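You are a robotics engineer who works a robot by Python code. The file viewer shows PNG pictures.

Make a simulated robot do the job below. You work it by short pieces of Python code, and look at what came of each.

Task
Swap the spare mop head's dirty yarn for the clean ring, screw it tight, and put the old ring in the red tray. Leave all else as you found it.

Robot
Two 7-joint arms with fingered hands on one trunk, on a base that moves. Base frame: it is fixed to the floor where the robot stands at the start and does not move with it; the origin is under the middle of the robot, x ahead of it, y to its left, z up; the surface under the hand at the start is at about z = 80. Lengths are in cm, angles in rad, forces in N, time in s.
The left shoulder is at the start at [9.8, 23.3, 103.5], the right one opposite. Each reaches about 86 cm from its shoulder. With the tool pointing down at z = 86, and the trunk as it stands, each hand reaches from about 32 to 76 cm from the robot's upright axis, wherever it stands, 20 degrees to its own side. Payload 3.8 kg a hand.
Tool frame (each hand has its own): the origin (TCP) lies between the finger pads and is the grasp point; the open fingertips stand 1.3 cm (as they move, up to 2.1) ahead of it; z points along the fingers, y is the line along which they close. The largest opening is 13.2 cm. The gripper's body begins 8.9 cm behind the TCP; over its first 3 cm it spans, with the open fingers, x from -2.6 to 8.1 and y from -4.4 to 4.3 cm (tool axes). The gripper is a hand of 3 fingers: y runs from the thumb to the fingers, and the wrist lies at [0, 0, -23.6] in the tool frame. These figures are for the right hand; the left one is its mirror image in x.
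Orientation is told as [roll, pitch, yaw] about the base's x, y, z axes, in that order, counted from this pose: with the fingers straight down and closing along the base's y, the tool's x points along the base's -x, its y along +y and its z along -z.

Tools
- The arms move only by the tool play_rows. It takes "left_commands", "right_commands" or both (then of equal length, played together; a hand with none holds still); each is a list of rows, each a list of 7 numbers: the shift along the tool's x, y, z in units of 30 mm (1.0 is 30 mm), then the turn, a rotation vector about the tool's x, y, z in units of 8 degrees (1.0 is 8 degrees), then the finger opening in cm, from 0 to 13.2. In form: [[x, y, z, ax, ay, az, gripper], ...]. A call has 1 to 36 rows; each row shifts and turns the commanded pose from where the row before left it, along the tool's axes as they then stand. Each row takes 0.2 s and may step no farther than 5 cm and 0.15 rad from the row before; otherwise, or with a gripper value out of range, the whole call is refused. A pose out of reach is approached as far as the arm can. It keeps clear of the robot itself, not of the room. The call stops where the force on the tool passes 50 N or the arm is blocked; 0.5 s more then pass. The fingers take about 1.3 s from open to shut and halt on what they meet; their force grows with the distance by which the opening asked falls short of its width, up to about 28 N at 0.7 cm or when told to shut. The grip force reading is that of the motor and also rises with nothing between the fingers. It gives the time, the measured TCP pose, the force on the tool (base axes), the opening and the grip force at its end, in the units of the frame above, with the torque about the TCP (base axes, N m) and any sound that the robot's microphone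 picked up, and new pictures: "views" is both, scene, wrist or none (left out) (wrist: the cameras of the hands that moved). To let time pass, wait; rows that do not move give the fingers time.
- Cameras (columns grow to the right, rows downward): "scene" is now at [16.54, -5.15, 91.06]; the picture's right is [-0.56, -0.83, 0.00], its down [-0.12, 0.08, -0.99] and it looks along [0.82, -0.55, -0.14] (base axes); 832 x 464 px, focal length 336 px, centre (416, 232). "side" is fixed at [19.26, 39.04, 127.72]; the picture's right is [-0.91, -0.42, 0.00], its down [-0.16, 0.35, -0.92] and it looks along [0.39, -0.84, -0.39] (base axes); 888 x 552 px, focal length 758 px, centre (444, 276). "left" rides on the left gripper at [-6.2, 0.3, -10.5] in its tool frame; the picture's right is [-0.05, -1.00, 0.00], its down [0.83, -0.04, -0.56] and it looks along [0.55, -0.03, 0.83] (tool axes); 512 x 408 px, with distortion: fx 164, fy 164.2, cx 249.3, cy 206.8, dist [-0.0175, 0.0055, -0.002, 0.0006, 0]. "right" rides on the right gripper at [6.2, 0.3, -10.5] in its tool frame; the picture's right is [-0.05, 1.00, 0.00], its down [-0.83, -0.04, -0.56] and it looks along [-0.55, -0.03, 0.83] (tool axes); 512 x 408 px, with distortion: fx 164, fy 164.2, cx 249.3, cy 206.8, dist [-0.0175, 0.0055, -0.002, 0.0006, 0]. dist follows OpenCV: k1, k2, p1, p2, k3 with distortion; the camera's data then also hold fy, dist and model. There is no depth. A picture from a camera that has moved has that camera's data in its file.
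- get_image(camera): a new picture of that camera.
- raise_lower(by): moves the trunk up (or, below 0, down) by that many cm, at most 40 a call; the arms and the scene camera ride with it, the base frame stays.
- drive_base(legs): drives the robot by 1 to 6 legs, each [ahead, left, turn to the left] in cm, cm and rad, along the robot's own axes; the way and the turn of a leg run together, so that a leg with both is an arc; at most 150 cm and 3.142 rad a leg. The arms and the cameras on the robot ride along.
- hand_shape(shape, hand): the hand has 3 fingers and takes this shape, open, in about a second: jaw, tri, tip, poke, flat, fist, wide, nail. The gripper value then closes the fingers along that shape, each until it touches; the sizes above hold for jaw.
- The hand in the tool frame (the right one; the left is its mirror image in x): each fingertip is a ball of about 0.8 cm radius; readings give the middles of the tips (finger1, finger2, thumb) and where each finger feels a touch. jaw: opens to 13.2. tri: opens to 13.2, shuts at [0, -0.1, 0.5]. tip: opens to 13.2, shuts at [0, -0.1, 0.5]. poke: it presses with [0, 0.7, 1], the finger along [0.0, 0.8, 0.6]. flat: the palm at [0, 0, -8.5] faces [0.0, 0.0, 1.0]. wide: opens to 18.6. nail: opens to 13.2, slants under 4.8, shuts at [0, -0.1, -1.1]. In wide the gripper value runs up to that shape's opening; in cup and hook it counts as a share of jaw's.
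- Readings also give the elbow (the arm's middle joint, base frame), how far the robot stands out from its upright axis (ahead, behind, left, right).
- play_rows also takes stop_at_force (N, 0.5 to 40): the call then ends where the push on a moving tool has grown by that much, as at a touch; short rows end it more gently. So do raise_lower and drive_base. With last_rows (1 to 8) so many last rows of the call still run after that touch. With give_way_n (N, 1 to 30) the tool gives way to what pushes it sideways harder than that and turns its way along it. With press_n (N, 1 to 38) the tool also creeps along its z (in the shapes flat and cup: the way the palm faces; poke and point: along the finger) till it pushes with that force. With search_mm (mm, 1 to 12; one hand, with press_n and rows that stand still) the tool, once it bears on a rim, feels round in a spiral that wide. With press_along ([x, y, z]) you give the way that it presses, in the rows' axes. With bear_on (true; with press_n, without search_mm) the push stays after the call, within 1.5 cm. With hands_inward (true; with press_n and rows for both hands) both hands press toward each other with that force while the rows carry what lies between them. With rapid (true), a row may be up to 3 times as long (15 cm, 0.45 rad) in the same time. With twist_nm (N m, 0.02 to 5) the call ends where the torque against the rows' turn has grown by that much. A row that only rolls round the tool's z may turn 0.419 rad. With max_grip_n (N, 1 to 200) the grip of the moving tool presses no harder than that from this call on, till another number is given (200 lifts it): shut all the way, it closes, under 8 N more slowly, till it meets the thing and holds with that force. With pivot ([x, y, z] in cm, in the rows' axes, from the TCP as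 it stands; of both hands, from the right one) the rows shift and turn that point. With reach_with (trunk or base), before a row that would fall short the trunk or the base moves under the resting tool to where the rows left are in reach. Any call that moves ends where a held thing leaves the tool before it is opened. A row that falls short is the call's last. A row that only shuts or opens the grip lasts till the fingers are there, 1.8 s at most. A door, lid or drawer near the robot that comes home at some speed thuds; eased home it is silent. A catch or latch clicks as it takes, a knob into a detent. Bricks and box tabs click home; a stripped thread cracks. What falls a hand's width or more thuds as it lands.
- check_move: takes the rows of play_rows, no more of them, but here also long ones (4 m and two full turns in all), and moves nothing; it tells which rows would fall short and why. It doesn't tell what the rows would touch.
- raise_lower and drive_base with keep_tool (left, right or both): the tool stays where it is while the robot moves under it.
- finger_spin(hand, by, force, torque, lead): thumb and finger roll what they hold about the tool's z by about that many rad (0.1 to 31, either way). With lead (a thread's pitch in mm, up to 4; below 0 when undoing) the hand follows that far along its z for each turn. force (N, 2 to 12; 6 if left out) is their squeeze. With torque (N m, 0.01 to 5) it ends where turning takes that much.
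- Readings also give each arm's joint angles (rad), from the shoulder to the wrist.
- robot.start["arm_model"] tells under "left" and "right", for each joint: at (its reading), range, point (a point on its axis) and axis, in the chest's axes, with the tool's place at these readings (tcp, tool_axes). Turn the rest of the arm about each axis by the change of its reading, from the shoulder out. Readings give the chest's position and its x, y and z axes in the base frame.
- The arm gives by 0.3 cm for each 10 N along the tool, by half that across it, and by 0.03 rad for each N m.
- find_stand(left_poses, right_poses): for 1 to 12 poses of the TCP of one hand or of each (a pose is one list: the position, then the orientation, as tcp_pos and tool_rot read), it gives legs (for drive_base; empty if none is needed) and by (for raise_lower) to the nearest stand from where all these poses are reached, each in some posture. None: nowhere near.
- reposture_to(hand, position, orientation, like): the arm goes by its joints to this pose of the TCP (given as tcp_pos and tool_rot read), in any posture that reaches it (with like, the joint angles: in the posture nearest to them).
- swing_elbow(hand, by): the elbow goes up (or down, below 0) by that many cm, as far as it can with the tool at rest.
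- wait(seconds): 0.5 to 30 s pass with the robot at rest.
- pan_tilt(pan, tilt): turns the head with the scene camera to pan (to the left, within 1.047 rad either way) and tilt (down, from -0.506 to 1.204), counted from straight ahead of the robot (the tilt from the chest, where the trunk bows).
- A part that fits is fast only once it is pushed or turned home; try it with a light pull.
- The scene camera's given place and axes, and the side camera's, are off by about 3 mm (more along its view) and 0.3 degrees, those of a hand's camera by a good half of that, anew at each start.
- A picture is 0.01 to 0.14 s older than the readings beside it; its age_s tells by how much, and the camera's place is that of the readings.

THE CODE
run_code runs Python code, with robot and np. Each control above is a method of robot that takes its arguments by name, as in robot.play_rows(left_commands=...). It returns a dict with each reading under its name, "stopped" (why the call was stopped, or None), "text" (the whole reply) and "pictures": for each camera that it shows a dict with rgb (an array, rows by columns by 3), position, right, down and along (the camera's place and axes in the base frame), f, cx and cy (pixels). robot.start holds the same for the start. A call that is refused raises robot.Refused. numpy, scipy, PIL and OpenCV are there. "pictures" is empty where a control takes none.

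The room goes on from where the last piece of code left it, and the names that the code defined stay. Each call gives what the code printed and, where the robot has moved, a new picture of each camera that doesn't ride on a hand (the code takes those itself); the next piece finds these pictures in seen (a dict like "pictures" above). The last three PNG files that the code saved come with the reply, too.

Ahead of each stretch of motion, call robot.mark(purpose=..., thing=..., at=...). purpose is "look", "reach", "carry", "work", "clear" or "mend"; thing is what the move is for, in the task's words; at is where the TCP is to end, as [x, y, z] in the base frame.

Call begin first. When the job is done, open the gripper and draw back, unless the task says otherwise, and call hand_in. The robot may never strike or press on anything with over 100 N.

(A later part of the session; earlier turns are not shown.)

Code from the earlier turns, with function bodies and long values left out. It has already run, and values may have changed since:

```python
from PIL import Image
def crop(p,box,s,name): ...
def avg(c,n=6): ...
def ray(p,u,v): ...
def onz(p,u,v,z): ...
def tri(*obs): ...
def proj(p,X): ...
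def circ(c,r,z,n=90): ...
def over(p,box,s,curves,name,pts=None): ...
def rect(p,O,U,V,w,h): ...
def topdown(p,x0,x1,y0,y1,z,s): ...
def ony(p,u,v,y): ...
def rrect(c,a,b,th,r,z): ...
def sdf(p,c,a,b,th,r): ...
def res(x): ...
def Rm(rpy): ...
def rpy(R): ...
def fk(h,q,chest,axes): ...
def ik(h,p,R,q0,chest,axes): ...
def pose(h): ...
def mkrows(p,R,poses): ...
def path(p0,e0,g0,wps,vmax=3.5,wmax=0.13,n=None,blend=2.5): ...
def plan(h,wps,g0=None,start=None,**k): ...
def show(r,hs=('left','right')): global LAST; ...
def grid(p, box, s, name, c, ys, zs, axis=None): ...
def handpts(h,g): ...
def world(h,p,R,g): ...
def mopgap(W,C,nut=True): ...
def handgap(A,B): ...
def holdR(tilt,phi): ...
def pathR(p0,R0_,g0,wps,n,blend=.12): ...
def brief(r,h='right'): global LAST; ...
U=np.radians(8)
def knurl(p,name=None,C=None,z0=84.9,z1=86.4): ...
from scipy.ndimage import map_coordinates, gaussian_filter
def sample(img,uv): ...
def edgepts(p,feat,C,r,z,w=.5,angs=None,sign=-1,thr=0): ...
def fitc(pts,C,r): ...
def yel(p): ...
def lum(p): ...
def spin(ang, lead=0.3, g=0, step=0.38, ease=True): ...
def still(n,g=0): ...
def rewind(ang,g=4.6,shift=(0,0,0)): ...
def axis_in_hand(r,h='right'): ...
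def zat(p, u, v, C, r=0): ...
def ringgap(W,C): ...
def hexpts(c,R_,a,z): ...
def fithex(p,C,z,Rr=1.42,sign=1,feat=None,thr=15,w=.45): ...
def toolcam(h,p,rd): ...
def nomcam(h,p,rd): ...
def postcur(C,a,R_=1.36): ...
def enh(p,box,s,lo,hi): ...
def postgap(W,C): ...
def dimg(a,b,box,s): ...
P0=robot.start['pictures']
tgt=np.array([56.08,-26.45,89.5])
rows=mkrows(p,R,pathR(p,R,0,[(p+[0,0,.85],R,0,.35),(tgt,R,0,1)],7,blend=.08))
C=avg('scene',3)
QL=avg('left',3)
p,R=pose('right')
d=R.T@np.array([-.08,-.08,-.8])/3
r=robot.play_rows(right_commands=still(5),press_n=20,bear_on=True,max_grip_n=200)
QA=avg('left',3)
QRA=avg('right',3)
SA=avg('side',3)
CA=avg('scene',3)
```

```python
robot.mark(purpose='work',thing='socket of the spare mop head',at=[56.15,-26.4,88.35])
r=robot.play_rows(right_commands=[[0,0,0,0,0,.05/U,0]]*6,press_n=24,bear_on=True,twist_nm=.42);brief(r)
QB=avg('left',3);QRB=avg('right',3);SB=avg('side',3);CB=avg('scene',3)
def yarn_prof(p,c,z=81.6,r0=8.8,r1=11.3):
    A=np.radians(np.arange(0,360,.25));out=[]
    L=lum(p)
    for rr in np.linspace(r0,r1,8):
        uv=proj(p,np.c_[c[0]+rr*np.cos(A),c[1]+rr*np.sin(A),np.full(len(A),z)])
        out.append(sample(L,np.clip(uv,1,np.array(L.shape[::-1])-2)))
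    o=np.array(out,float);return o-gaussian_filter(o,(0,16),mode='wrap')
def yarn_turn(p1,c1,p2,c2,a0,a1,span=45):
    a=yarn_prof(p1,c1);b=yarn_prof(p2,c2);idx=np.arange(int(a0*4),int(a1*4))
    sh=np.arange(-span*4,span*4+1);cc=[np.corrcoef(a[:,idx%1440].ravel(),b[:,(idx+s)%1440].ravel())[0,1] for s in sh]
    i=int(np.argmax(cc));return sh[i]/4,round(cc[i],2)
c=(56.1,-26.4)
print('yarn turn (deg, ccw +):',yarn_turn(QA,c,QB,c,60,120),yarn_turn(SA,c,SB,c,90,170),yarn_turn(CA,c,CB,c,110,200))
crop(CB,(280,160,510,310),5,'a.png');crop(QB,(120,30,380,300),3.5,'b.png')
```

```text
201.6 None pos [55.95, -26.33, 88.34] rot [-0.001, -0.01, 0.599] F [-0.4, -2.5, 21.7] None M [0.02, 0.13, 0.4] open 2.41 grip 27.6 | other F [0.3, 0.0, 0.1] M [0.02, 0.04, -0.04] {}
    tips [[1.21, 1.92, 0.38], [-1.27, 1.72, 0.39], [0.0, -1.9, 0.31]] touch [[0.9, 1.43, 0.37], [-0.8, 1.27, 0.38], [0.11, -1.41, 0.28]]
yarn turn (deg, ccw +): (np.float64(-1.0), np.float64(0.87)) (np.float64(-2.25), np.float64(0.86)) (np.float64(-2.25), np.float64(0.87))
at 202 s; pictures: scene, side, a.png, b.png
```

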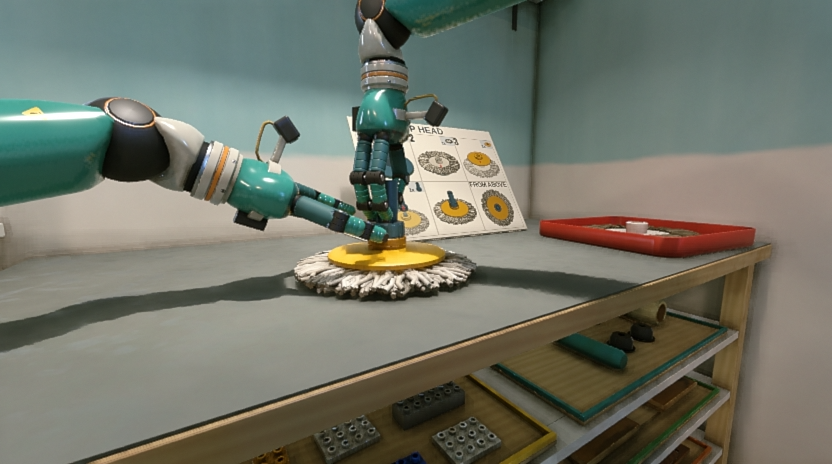

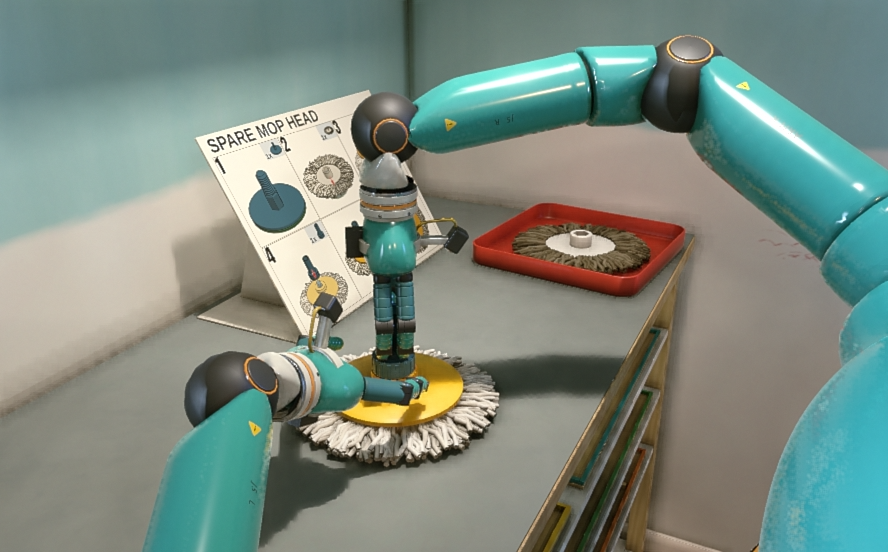

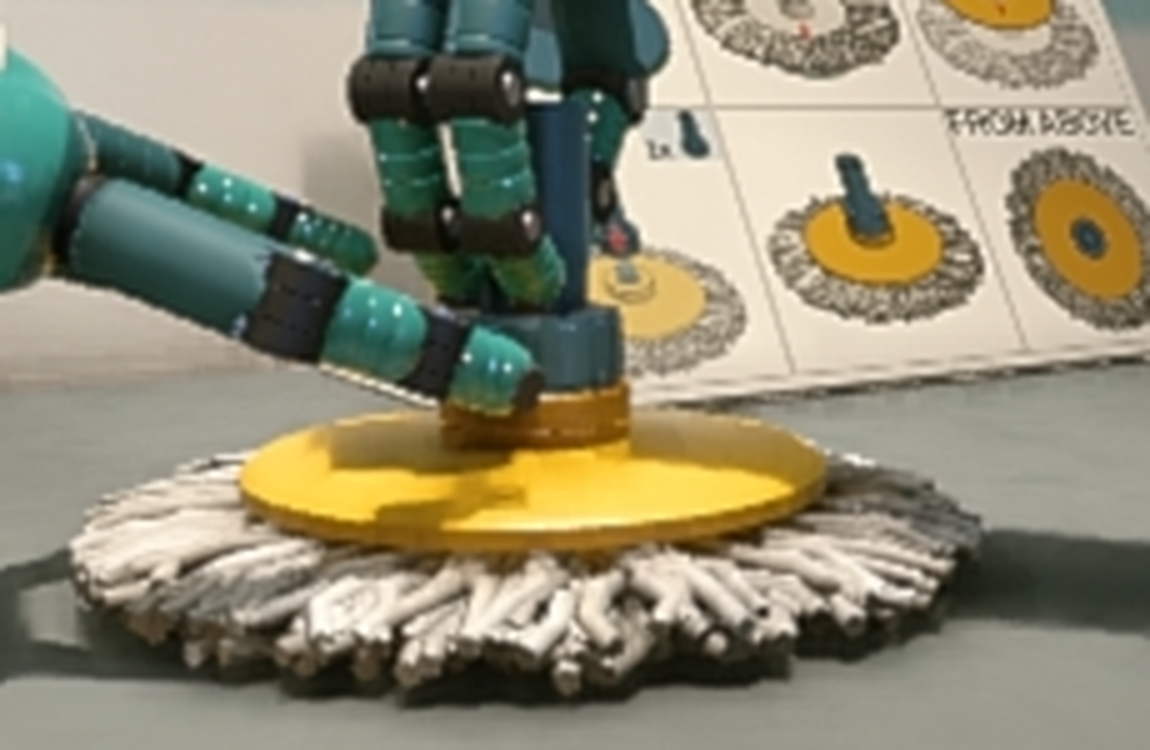

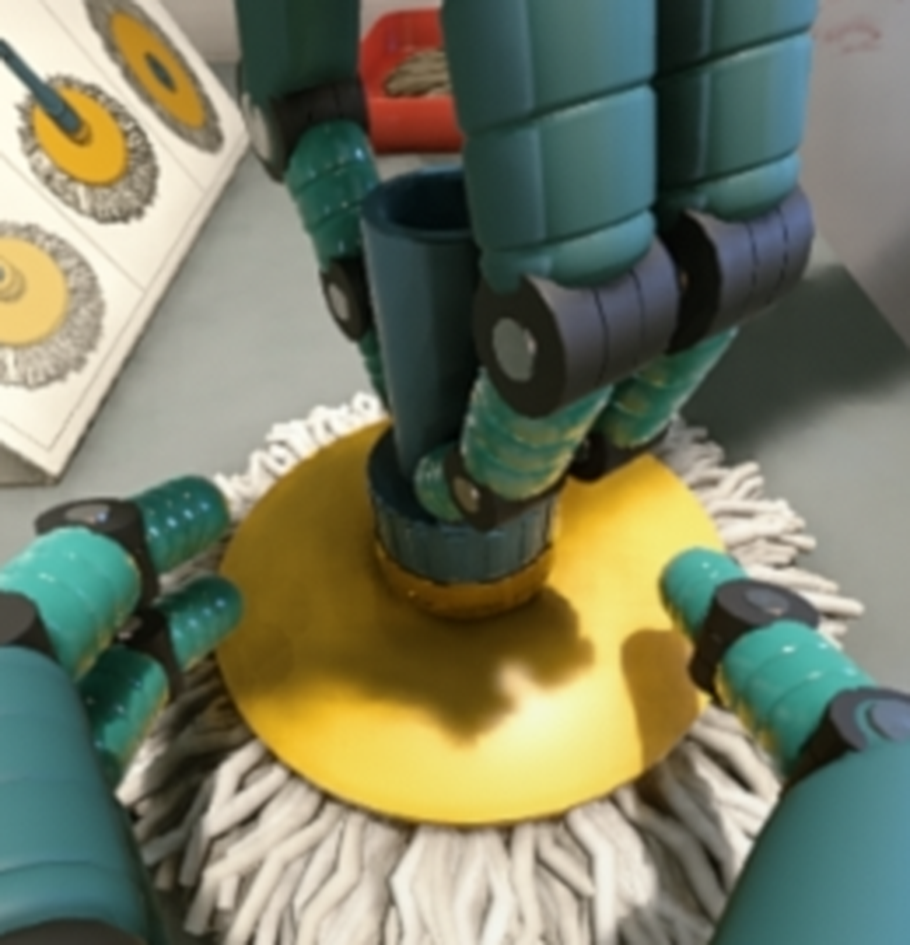

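```python
def two(p1,p2,box,s,name):
    a=Image.fromarray(p1['rgb']).crop(box);b=Image.fromarray(p2['rgb']).crop(box)
    w,h=int(a.width*s),int(a.height*s);im=Image.new('RGB',(2*w,h))
    for i,x in enumerate((a,b)):
        x=np.array(x.resize((w,h),Image.LANCZOS)).astype(float)/255
        im.paste(Image.fromarray((255*np.clip(x*1.6,0,1)**.8).astype(np.uint8)),(i*w,0))
    im.save(name)
QRB=avg('right',8);QB=avg('left',8)
two(QRA,QRB,(205,135,295,265),8,'a.png')
two(QA,QB,(215,140,290,215),10,'b.png')
print(r['text'])
```

```text
time: 201.6
left_tcp_pos: [56.46, -22.49, 86.71]
left_tool_rot: [0.266, -1.171, -1.853]
left_force: [0.3, 0.0, 0.1]
left_moment: [0.02, 0.04, -0.04]
left_opening: 9.21
left_grasp_force: 0.1
left_shape: jaw
left_fingertips: [[-1.21, 5.33, 0.47], [1.19, 5.47, 0.51], [0.0, -5.56, 0.43]]
left_joint angles: [1.655, 0.412, -0.845, 1.285, -1.395, 0.787, -2.428]
left_elbow: [39.82, 23.67, 90.62]
right_tcp_pos: [55.95, -26.33, 88.34]
right_tool_rot: [-0.001, -0.01, 0.599]
right_force: [-0.4, -2.5, 21.7]
right_still pressing with: 24
right_moment: [0.02, 0.13, 0.4]
right_opening: 2.41
right_grasp_force: 27.6
right_shape: jaw
right_fingertips: [[1.21, 1.92, 0.38], [-1.27, 1.72, 0.39], [0.0, -1.9, 0.31]]
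right_touch: [[0.9, 1.43, 0.37], [-0.8, 1.27, 0.38], [0.11, -1.41, 0.28]]
right_joint angles: [-0.639, 2.559, 1.173, 1.414, -1.089, 1.386, 1.578]
right_elbow: [30.5, -41.07, 115.91]
right joints allow a turn about the tool's z of: [1.396, -4.538]
trunk travel left (down, up): [-33.1, 15.1]
robot x, y, heading: [0.28, -0.5, -0.003]
stands out: [63.9, 28.3, 31.5, 49.1]
chest position: [4.95, 0.07, 102.88]
chest axes: [[0.8611, -0.0001, -0.5084], [0.0, 1.0, -0.0003], [0.5084, 0.0003, 0.8611]]
head pan, tilt: [-0.59, 0.141]
at 202 s; pictures: a.png, b.png
```

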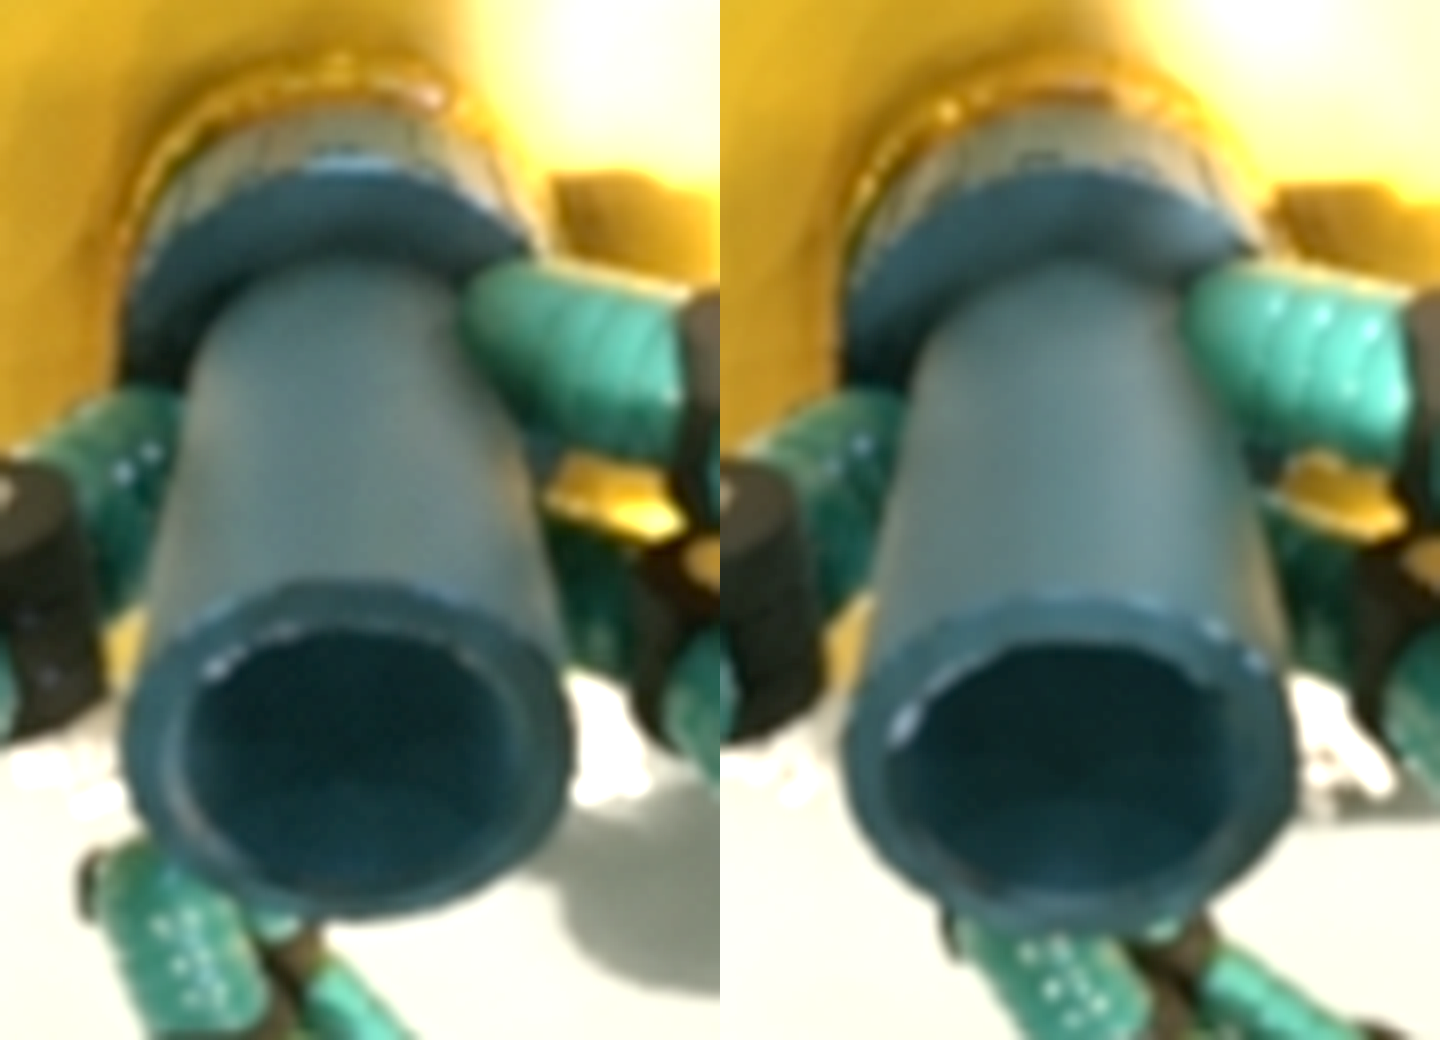

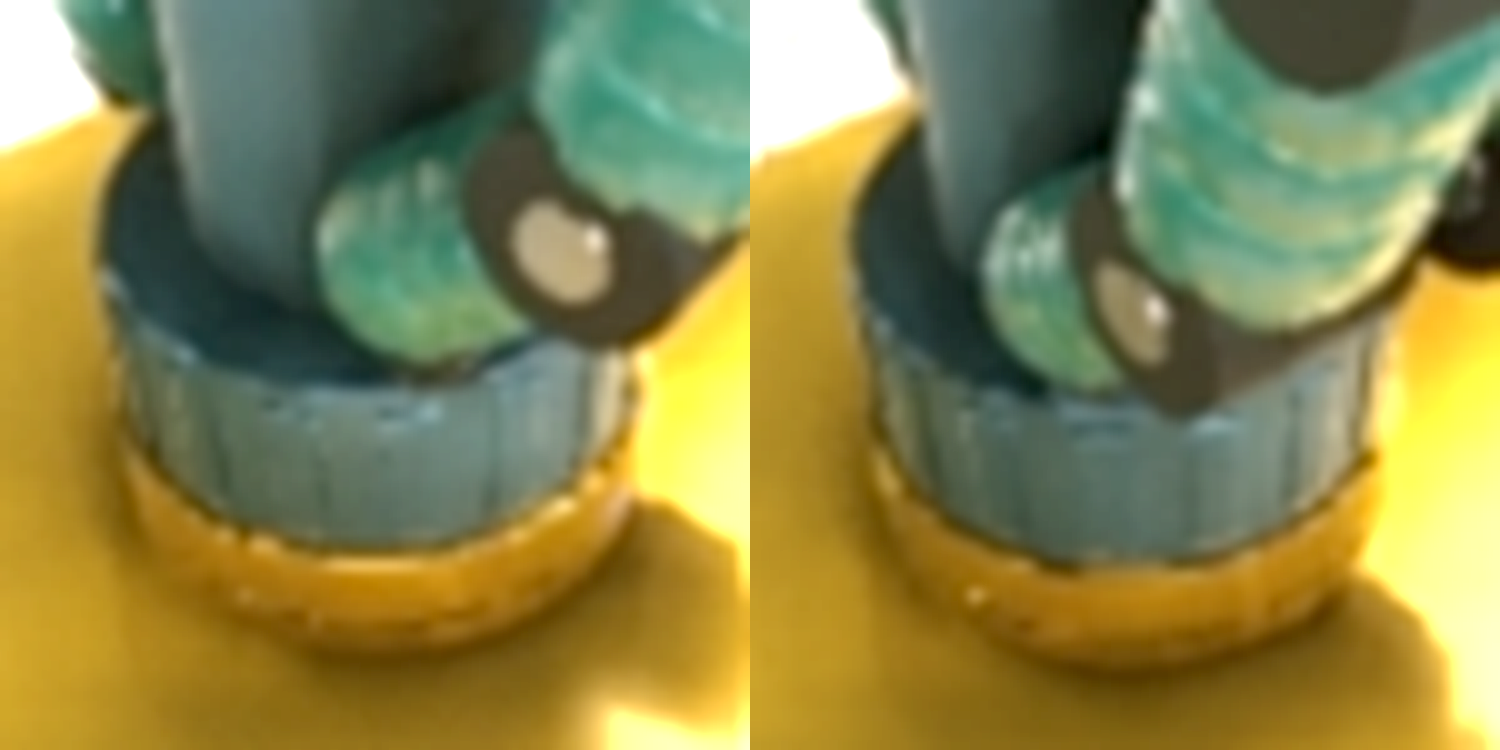

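```python
robot.mark(purpose='work',thing='socket of the spare mop head',at=[56.0,-26.35,88.3])
r=robot.play_rows(right_commands=[[0,0,0,0,0,.05/U,0]]*6,press_n=30,bear_on=True,twist_nm=.2);brief(r)
QC=avg('left',6);QRC=avg('right',6);SC=avg('side',3);CC=avg('scene',3)
print('yarn turn (deg, ccw +):',yarn_turn(QB,c,QC,c,60,120),yarn_turn(SB,c,SC,c,90,170),yarn_turn(CB,c,CC,c,110,200))
two(QRB,QRC,(205,135,295,265),8,'a.png')
two(QB,QC,(215,140,290,215),10,'b.png')
```

```text
203.9 stopped in row 6 (right hand): the torque grew by the amount asked; the commanded pose is now the measured one pos [56.39, -26.26, 88.33] rot [0.004, -0.008, 0.316] F [1.2, -1.4, 0.8] None M [0.01, 0.09, 0.05] open 2.41 grip 28.1 | other F [0.1, 0.5, -0.2] M [0.0, 0.01, 0.03] {}
    tips [[1.29, 2.11, 0.49], [-1.13, 1.49, 0.42], [-0.01, -1.75, 0.26]] touch [[0.99, 1.57, 0.65], [-0.82, 1.19, 0.39], [0.23, -1.41, 0.28]]
yarn turn (deg, ccw +): (np.float64(-8.0), np.float64(0.86)) (np.float64(-7.75), np.float64(0.79)) (np.float64(-7.5), np.float64(0.76))
at 204 s; pictures: scene, side, a.png, b.png
```

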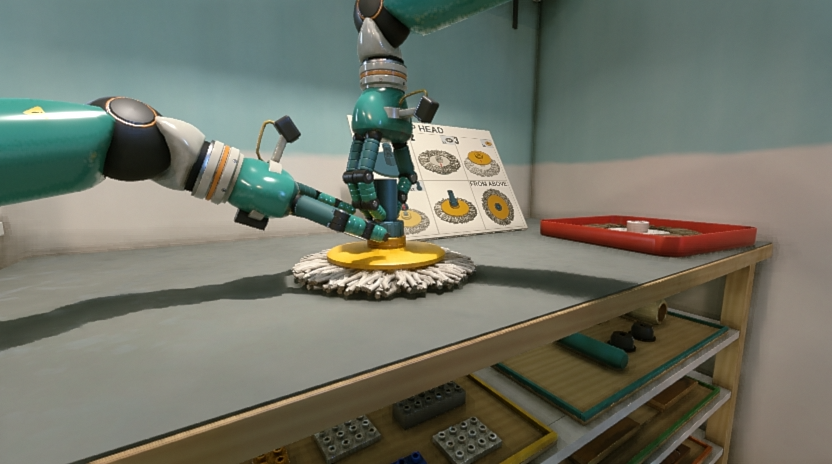

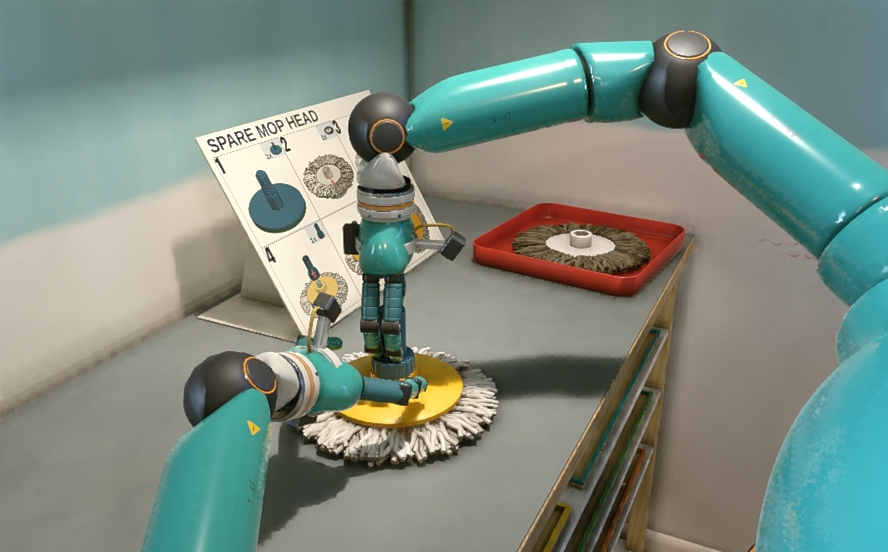

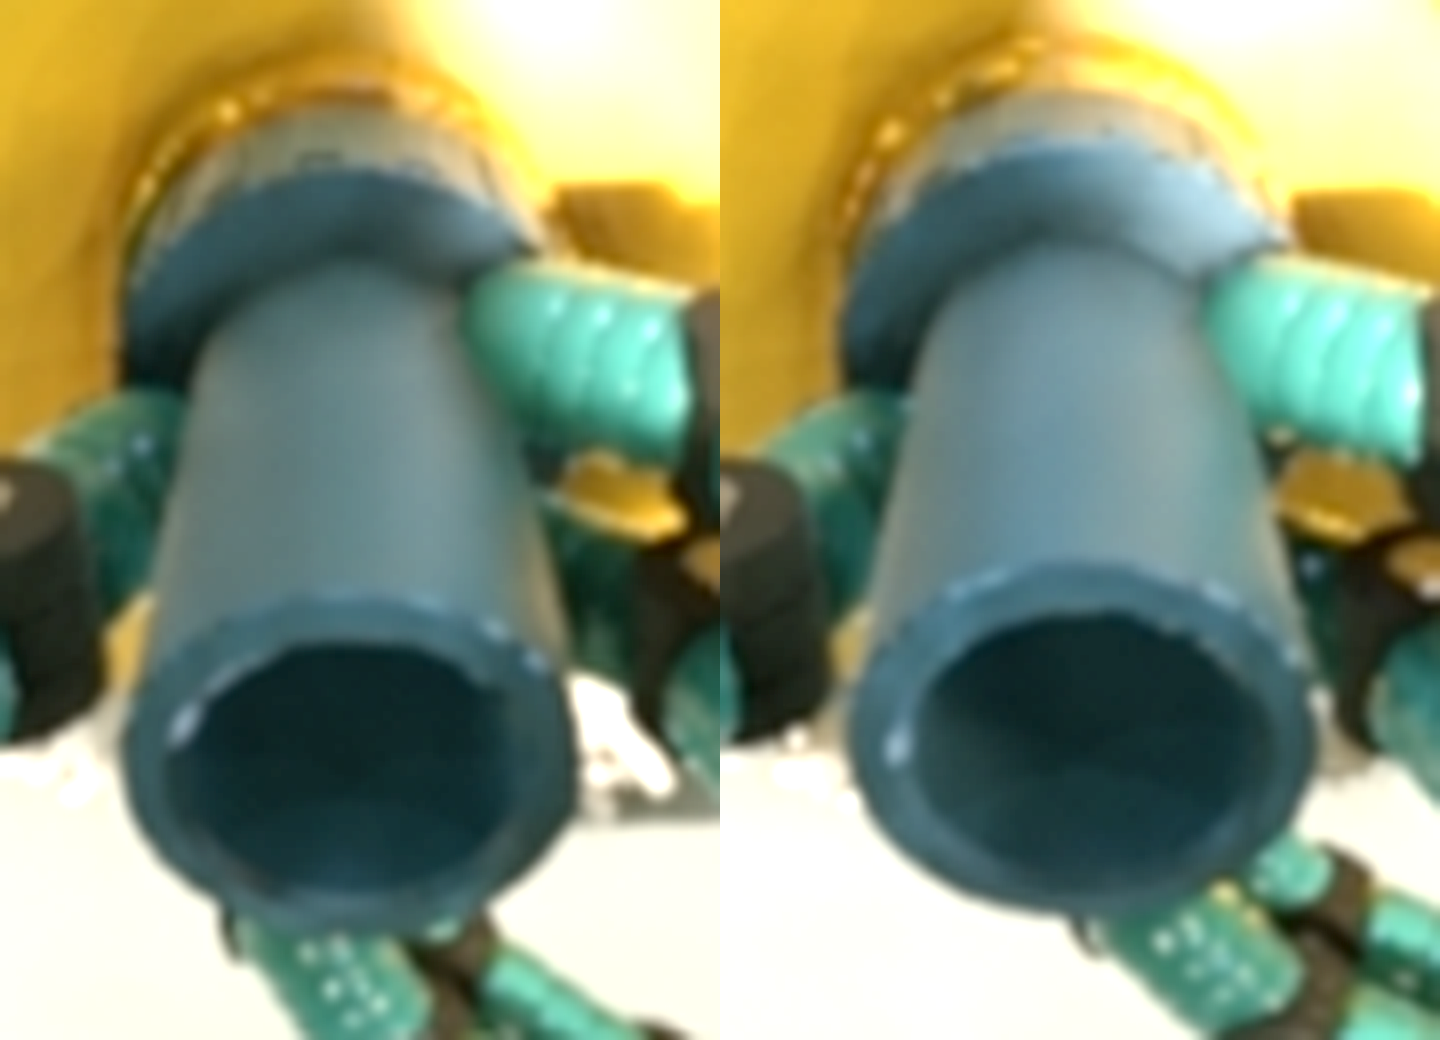

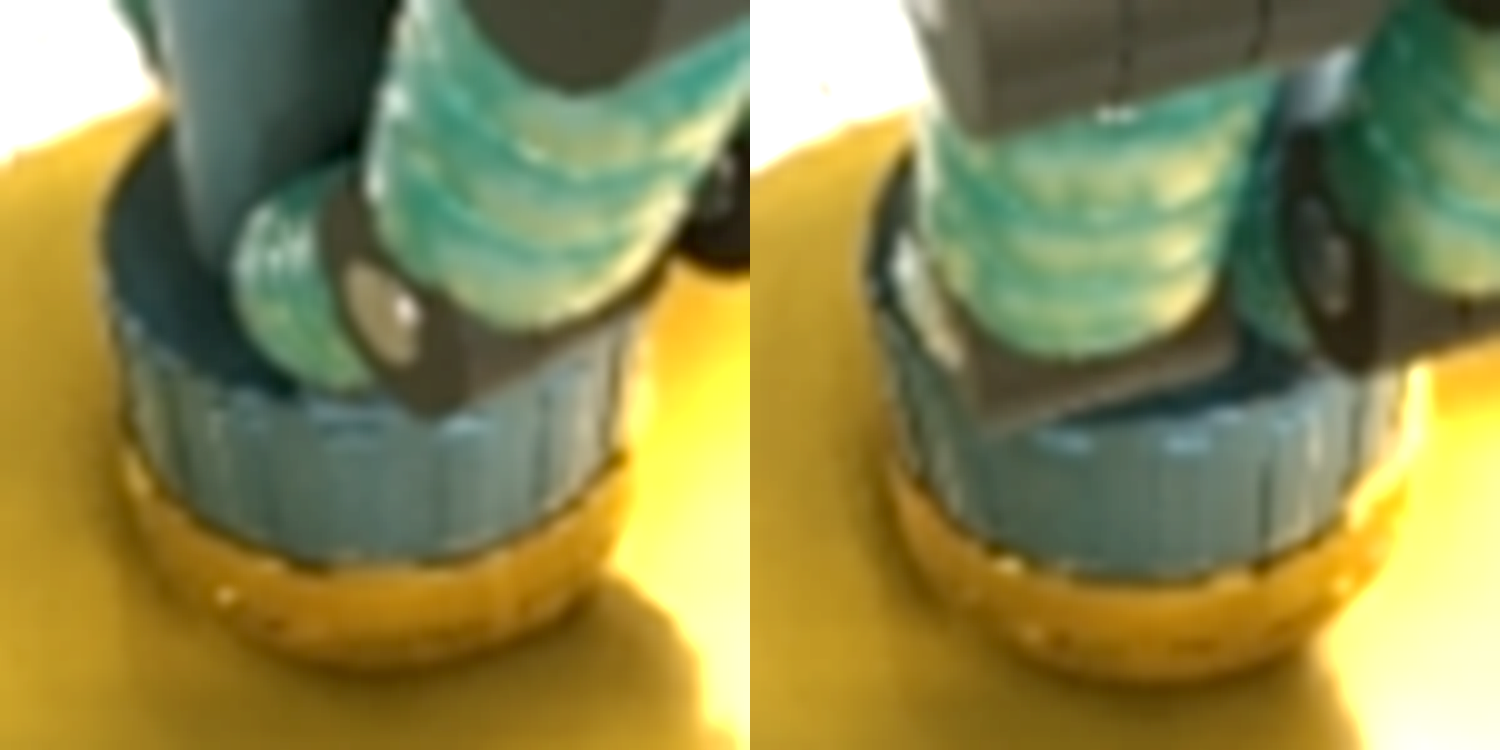

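```python
pr,Rr=pose('right');pl,Rl=pose('left')
n=12
tr=np.array([48.,-27.,101.]);tl=np.array([50.,-6.,95.])
rr=mkrows(pr,Rr,pathR(pr,Rr,5.5,[(pr+[0,0,7.5],Rr,7.5,.5),(tr,Rm([0,0,.316]),9,1)],n,blend=.1))
rl=mkrows(pl,Rl,pathR(pl,Rl,9.2,[(pl+[0,6,2.5],Rl,9.2,.35),(tl,Rl,9.2,1)],n,blend=.1))
rr=[[0,0,0,0,0,0,5.5]]+rr;rl=[[0,0,0,0,0,0,9.2]]+rl
print(robot.check_move(left_commands=rl,right_commands=rr)['text'])
print(np.round(rr,2))
print({k:robot.start[k] for k in ('left_tcp_pos','right_tcp_pos','left_tool_rot','right_tool_rot')})
```

```text
every row is in reach
left fingertips at the last pose, as now bent (base frame): [[55.3, -7.1, 96.5], [55.5, -6.2, 94.2], [44.5, -6.1, 94.3]]
right fingertips at the last pose, as now bent (base frame): [[46.1, -25.4, 100.2], [48.6, -25.2, 100.3], [48.5, -28.7, 100.4]]
[[ 0.    0.    0.    0.    0.    0.    5.5 ]
 [-0.    0.   -0.2   0.    0.   -0.    5.66]
 [-0.    0.   -0.39  0.    0.    0.    5.97]
 [-0.    0.   -0.49  0.    0.    0.    6.36]
 [-0.    0.   -0.49  0.    0.    0.    6.75]
 [ 0.    0.   -0.49  0.    0.    0.    7.15]
 [ 0.17  0.04 -0.44  0.    0.    0.    7.51]
 [ 0.41  0.1  -0.38  0.    0.01  0.    7.82]
 [ 0.53  0.13 -0.34  0.01  0.01  0.    8.12]
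 [ 0.53  0.13 -0.34  0.01  0.01  0.    8.41]
 [ 0.54  0.12 -0.34  0.01  0.01  0.    8.71]
 [ 0.37  0.09 -0.24  0.    0.01  0.    8.91]
 [ 0.16  0.04 -0.1   0.    0.    0.    9.  ]]
{'left_tcp_pos': [51.63, 0.64, 94.67], 'right_tcp_pos': [40.6, -45.88, 94.97], 'left_tool_rot': [0.0, 0.002, 0.0], 'right_tool_rot': [0.0, 0.001, -0.001]}
at 204 s; pictures: scene, side
```

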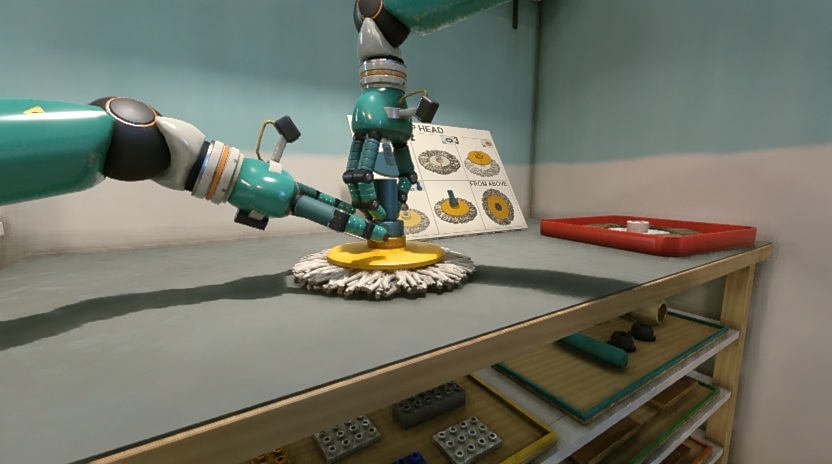

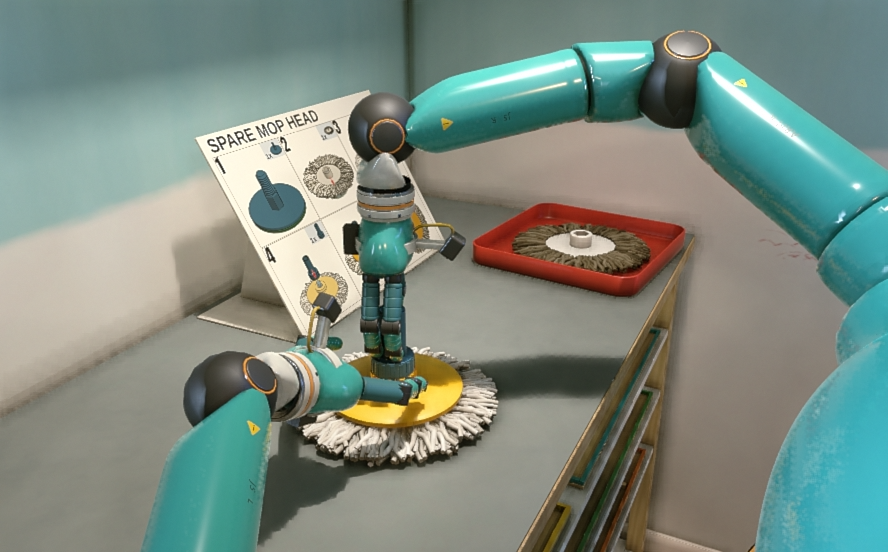

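```python
tl=np.array([52.,-9.,94.5])
rl=[[0,0,0,0,0,0,9.2]]+mkrows(pl,Rl,pathR(pl,Rl,9.2,[(pl+[0,5,2.5],Rl,9.2,.35),(tl,Rl,9.2,1)],n,blend=.1))
robot.mark(purpose='clear',thing='spare mop head',at=[48.,-27.,101.])
r=robot.play_rows(left_commands=rl,right_commands=rr);brief(r);brief(r,'left');print(r['left_elbow'],r['right_elbow'])
SD=avg('side',6);CD=avg('scene',6);QD=avg('left',4);QRD=avg('right',4)
def pair(p1,p2,box,s,name):
    a=Image.fromarray(p1['rgb']).crop(box);b=Image.fromarray(p2['rgb']).crop(box)
    w,h=int(a.width*s),int(a.height*s);im=Image.new('RGB',(2*w,h))
    im.paste(a.resize((w,h),Image.LANCZOS),(0,0));im.paste(b.resize((w,h),Image.LANCZOS),(w,0));im.save(name)
pair(P0['side'],SD,(280,280,520,480),3.8,'a.png')
crop(CD,(270,150,510,320),5,'b.png')
pair(QD,QRD,(0,0,512,408),1.8,'c.png')
```

```text
208.4 None pos [47.9, -26.96, 100.68] rot [0.002, 0.0, 0.311] F [-0.6, -0.3, -0.5] None M [-0.03, 0.0, -0.01] open 8.8 grip 0.0 | other F [-0.2, 0.4, -0.1] M [0.0, -0.02, -0.02] {}
    tips [[1.16, 5.3, 0.52], [-1.23, 5.34, 0.51], [0.04, -5.33, 0.39]] touch None
208.4 None pos [51.97, -8.94, 94.51] rot [0.262, -1.172, -1.85] F [-0.2, 0.4, -0.1] None M [0.0, -0.02, -0.02] open 9.21 grip 0.0 | other F [-0.6, -0.3, -0.5] M [-0.03, 0.0, -0.01] {}
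    tips [[-1.21, 5.33, 0.47], [1.19, 5.47, 0.51], [0.0, -5.56, 0.43]] touch None
[37.43, 37.0, 92.59] [24.41, -45.17, 118.88]
at 208 s; pictures: scene, side, a.png, b.png, c.png
```

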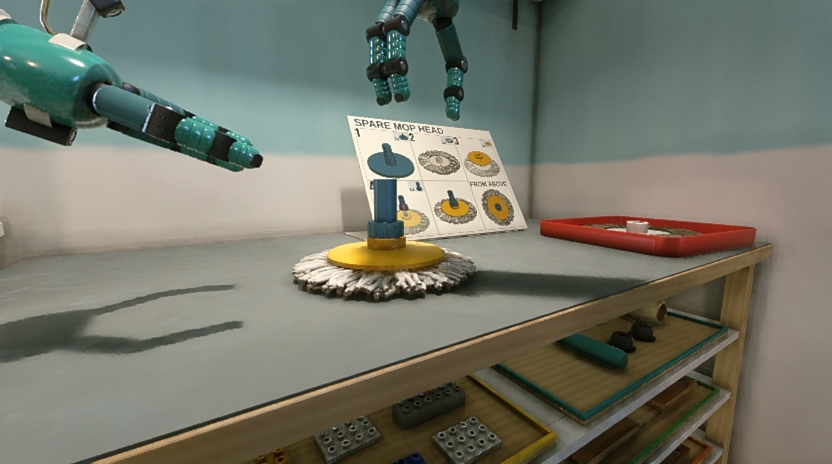

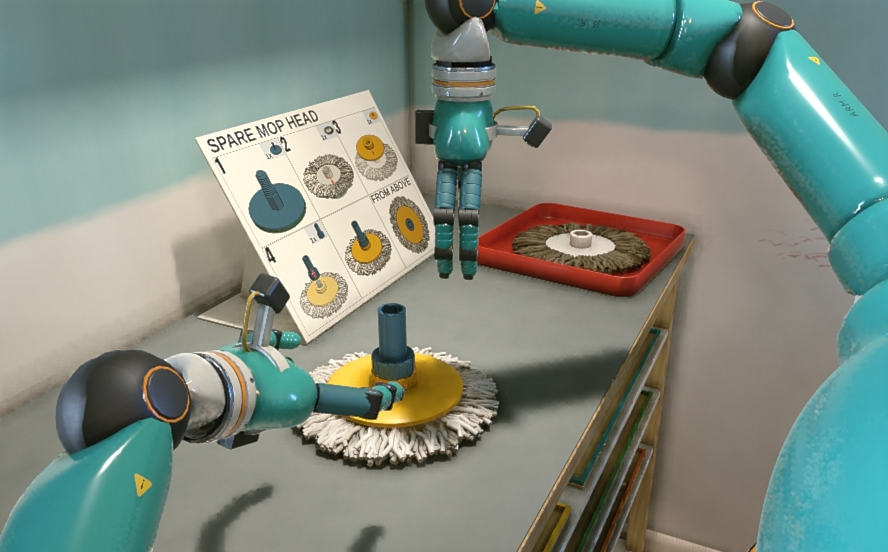

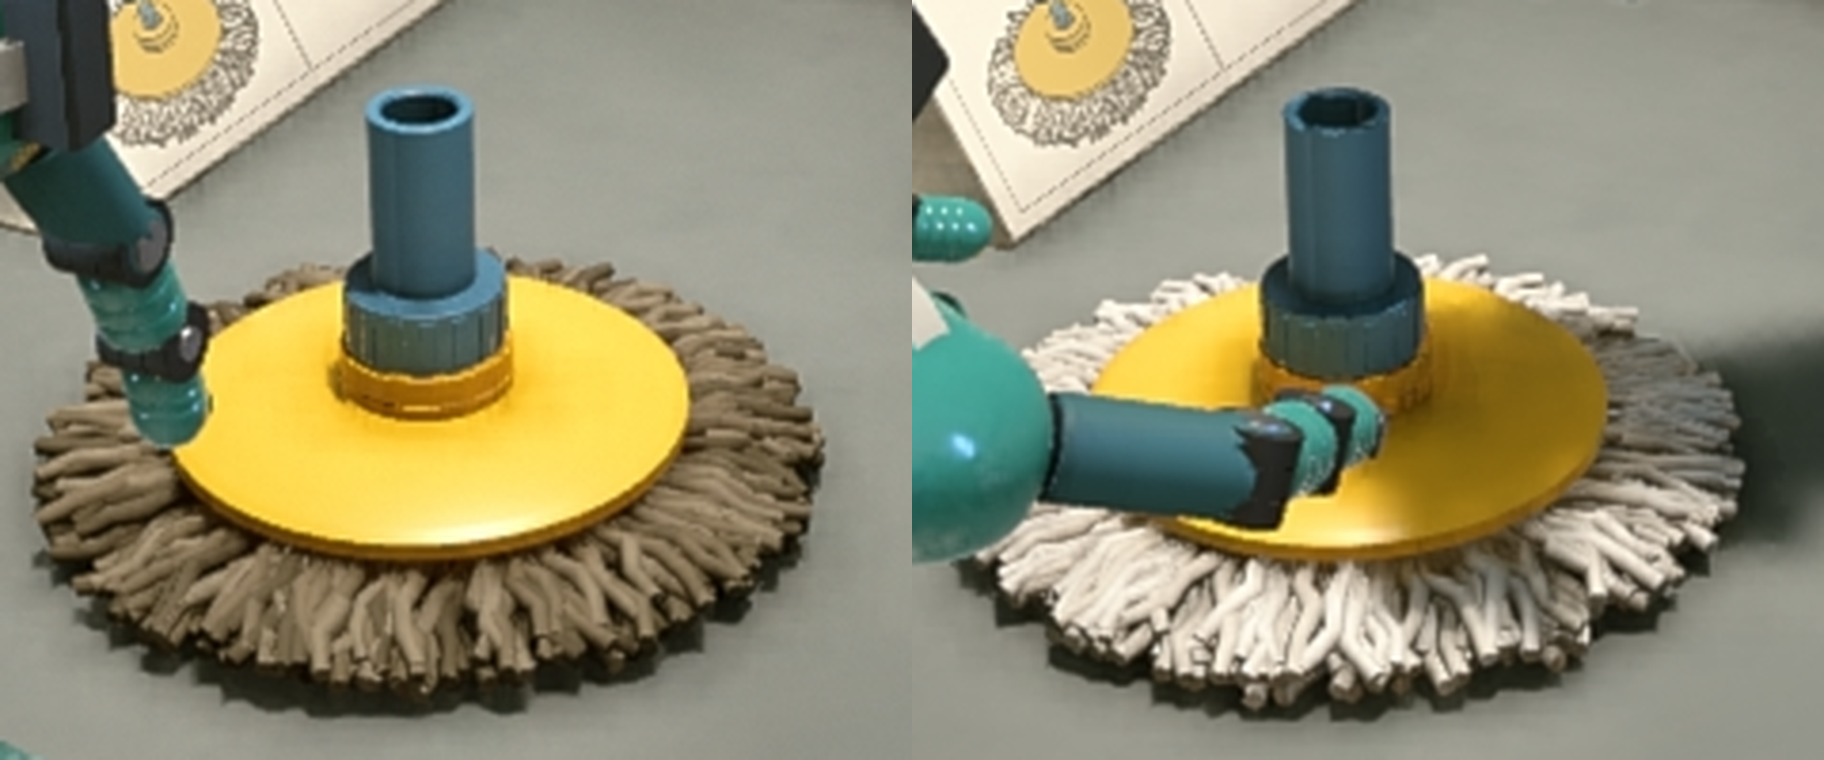

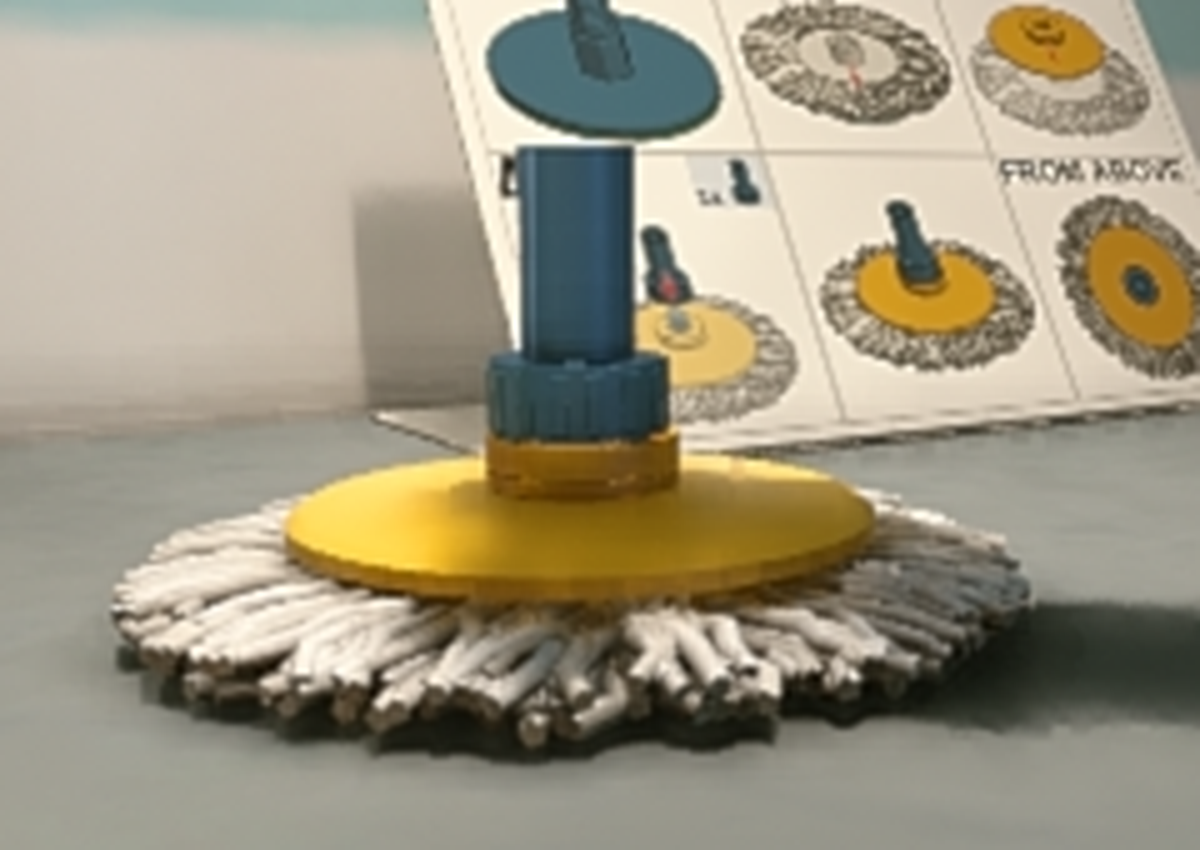

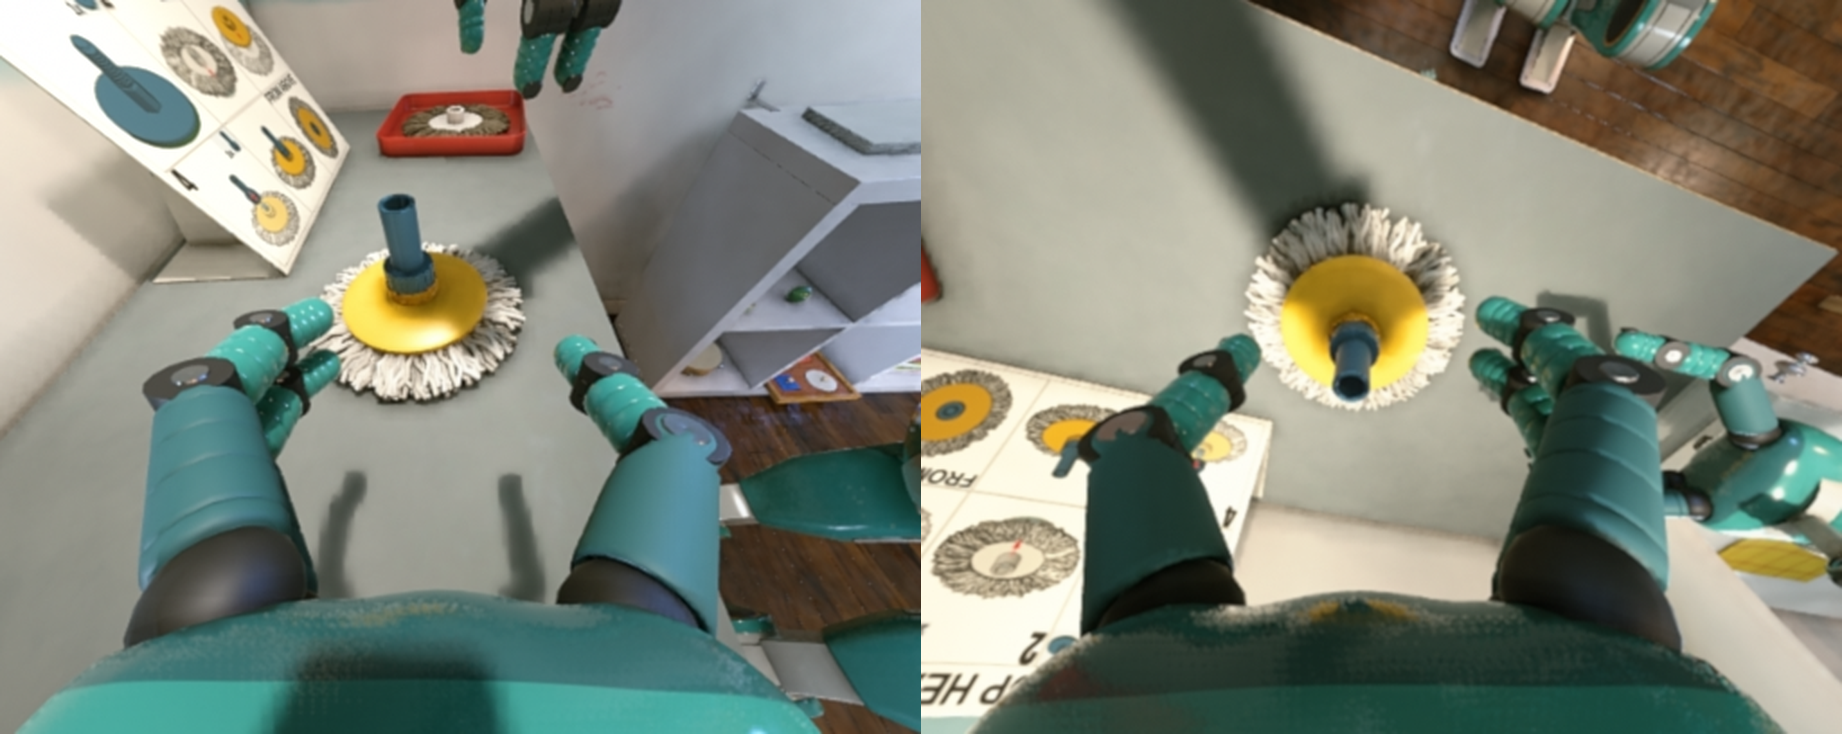

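```python
r=robot.wait(seconds=2);brief(r)
SE=avg('side',6);QE=avg('left',4)
print('yarn turn',yarn_turn(SD,c,SE,c,100,170),yarn_turn(QD,c,QE,c,60,120))
def shift(p1,p2,box):
    a=lum(p1)[box[1]:box[3],box[0]:box[2]].astype(np.float32);b=lum(p2)[box[1]:box[3],box[0]:box[2]].astype(np.float32)
    import cv2
    return np.round(cv2.phaseCorrelate(a,b,cv2.createHanningWindow(a.shape[::-1],cv2.CV_32F))[0],2)
print('head since release',shift(SD,SE,(350,295,500,470)),'card',shift(P0['side'],SE,(290,100,400,260)),'tray',shift(P0['side'],SE,(600,255,690,300)))
pair(P0['side'],SE,(440,180,720,320),3.2,'a.png')
```

```text
210.4 None pos [47.91, -26.94, 100.68] rot [0.004, 0.0, 0.311] F [-0.5, -0.1, -0.4] [-0.15, 0.14, -0.01] M [0.02, 0.01, 0.01] open 8.8 grip 0.0 | other F [1.0, -0.3, -0.4] M [0.02, 0.0, -0.01] {}
    tips [[1.16, 5.3, 0.52], [-1.23, 5.34, 0.51], [0.04, -5.33, 0.39]] touch None
yarn turn (np.float64(0.0), np.float64(1.0)) (np.float64(0.0), np.float64(0.99))
head since release [0.   0.02] card [-0.  0.] tray [0.09 1.67]
at 210 s; pictures: scene, side, a.png
```

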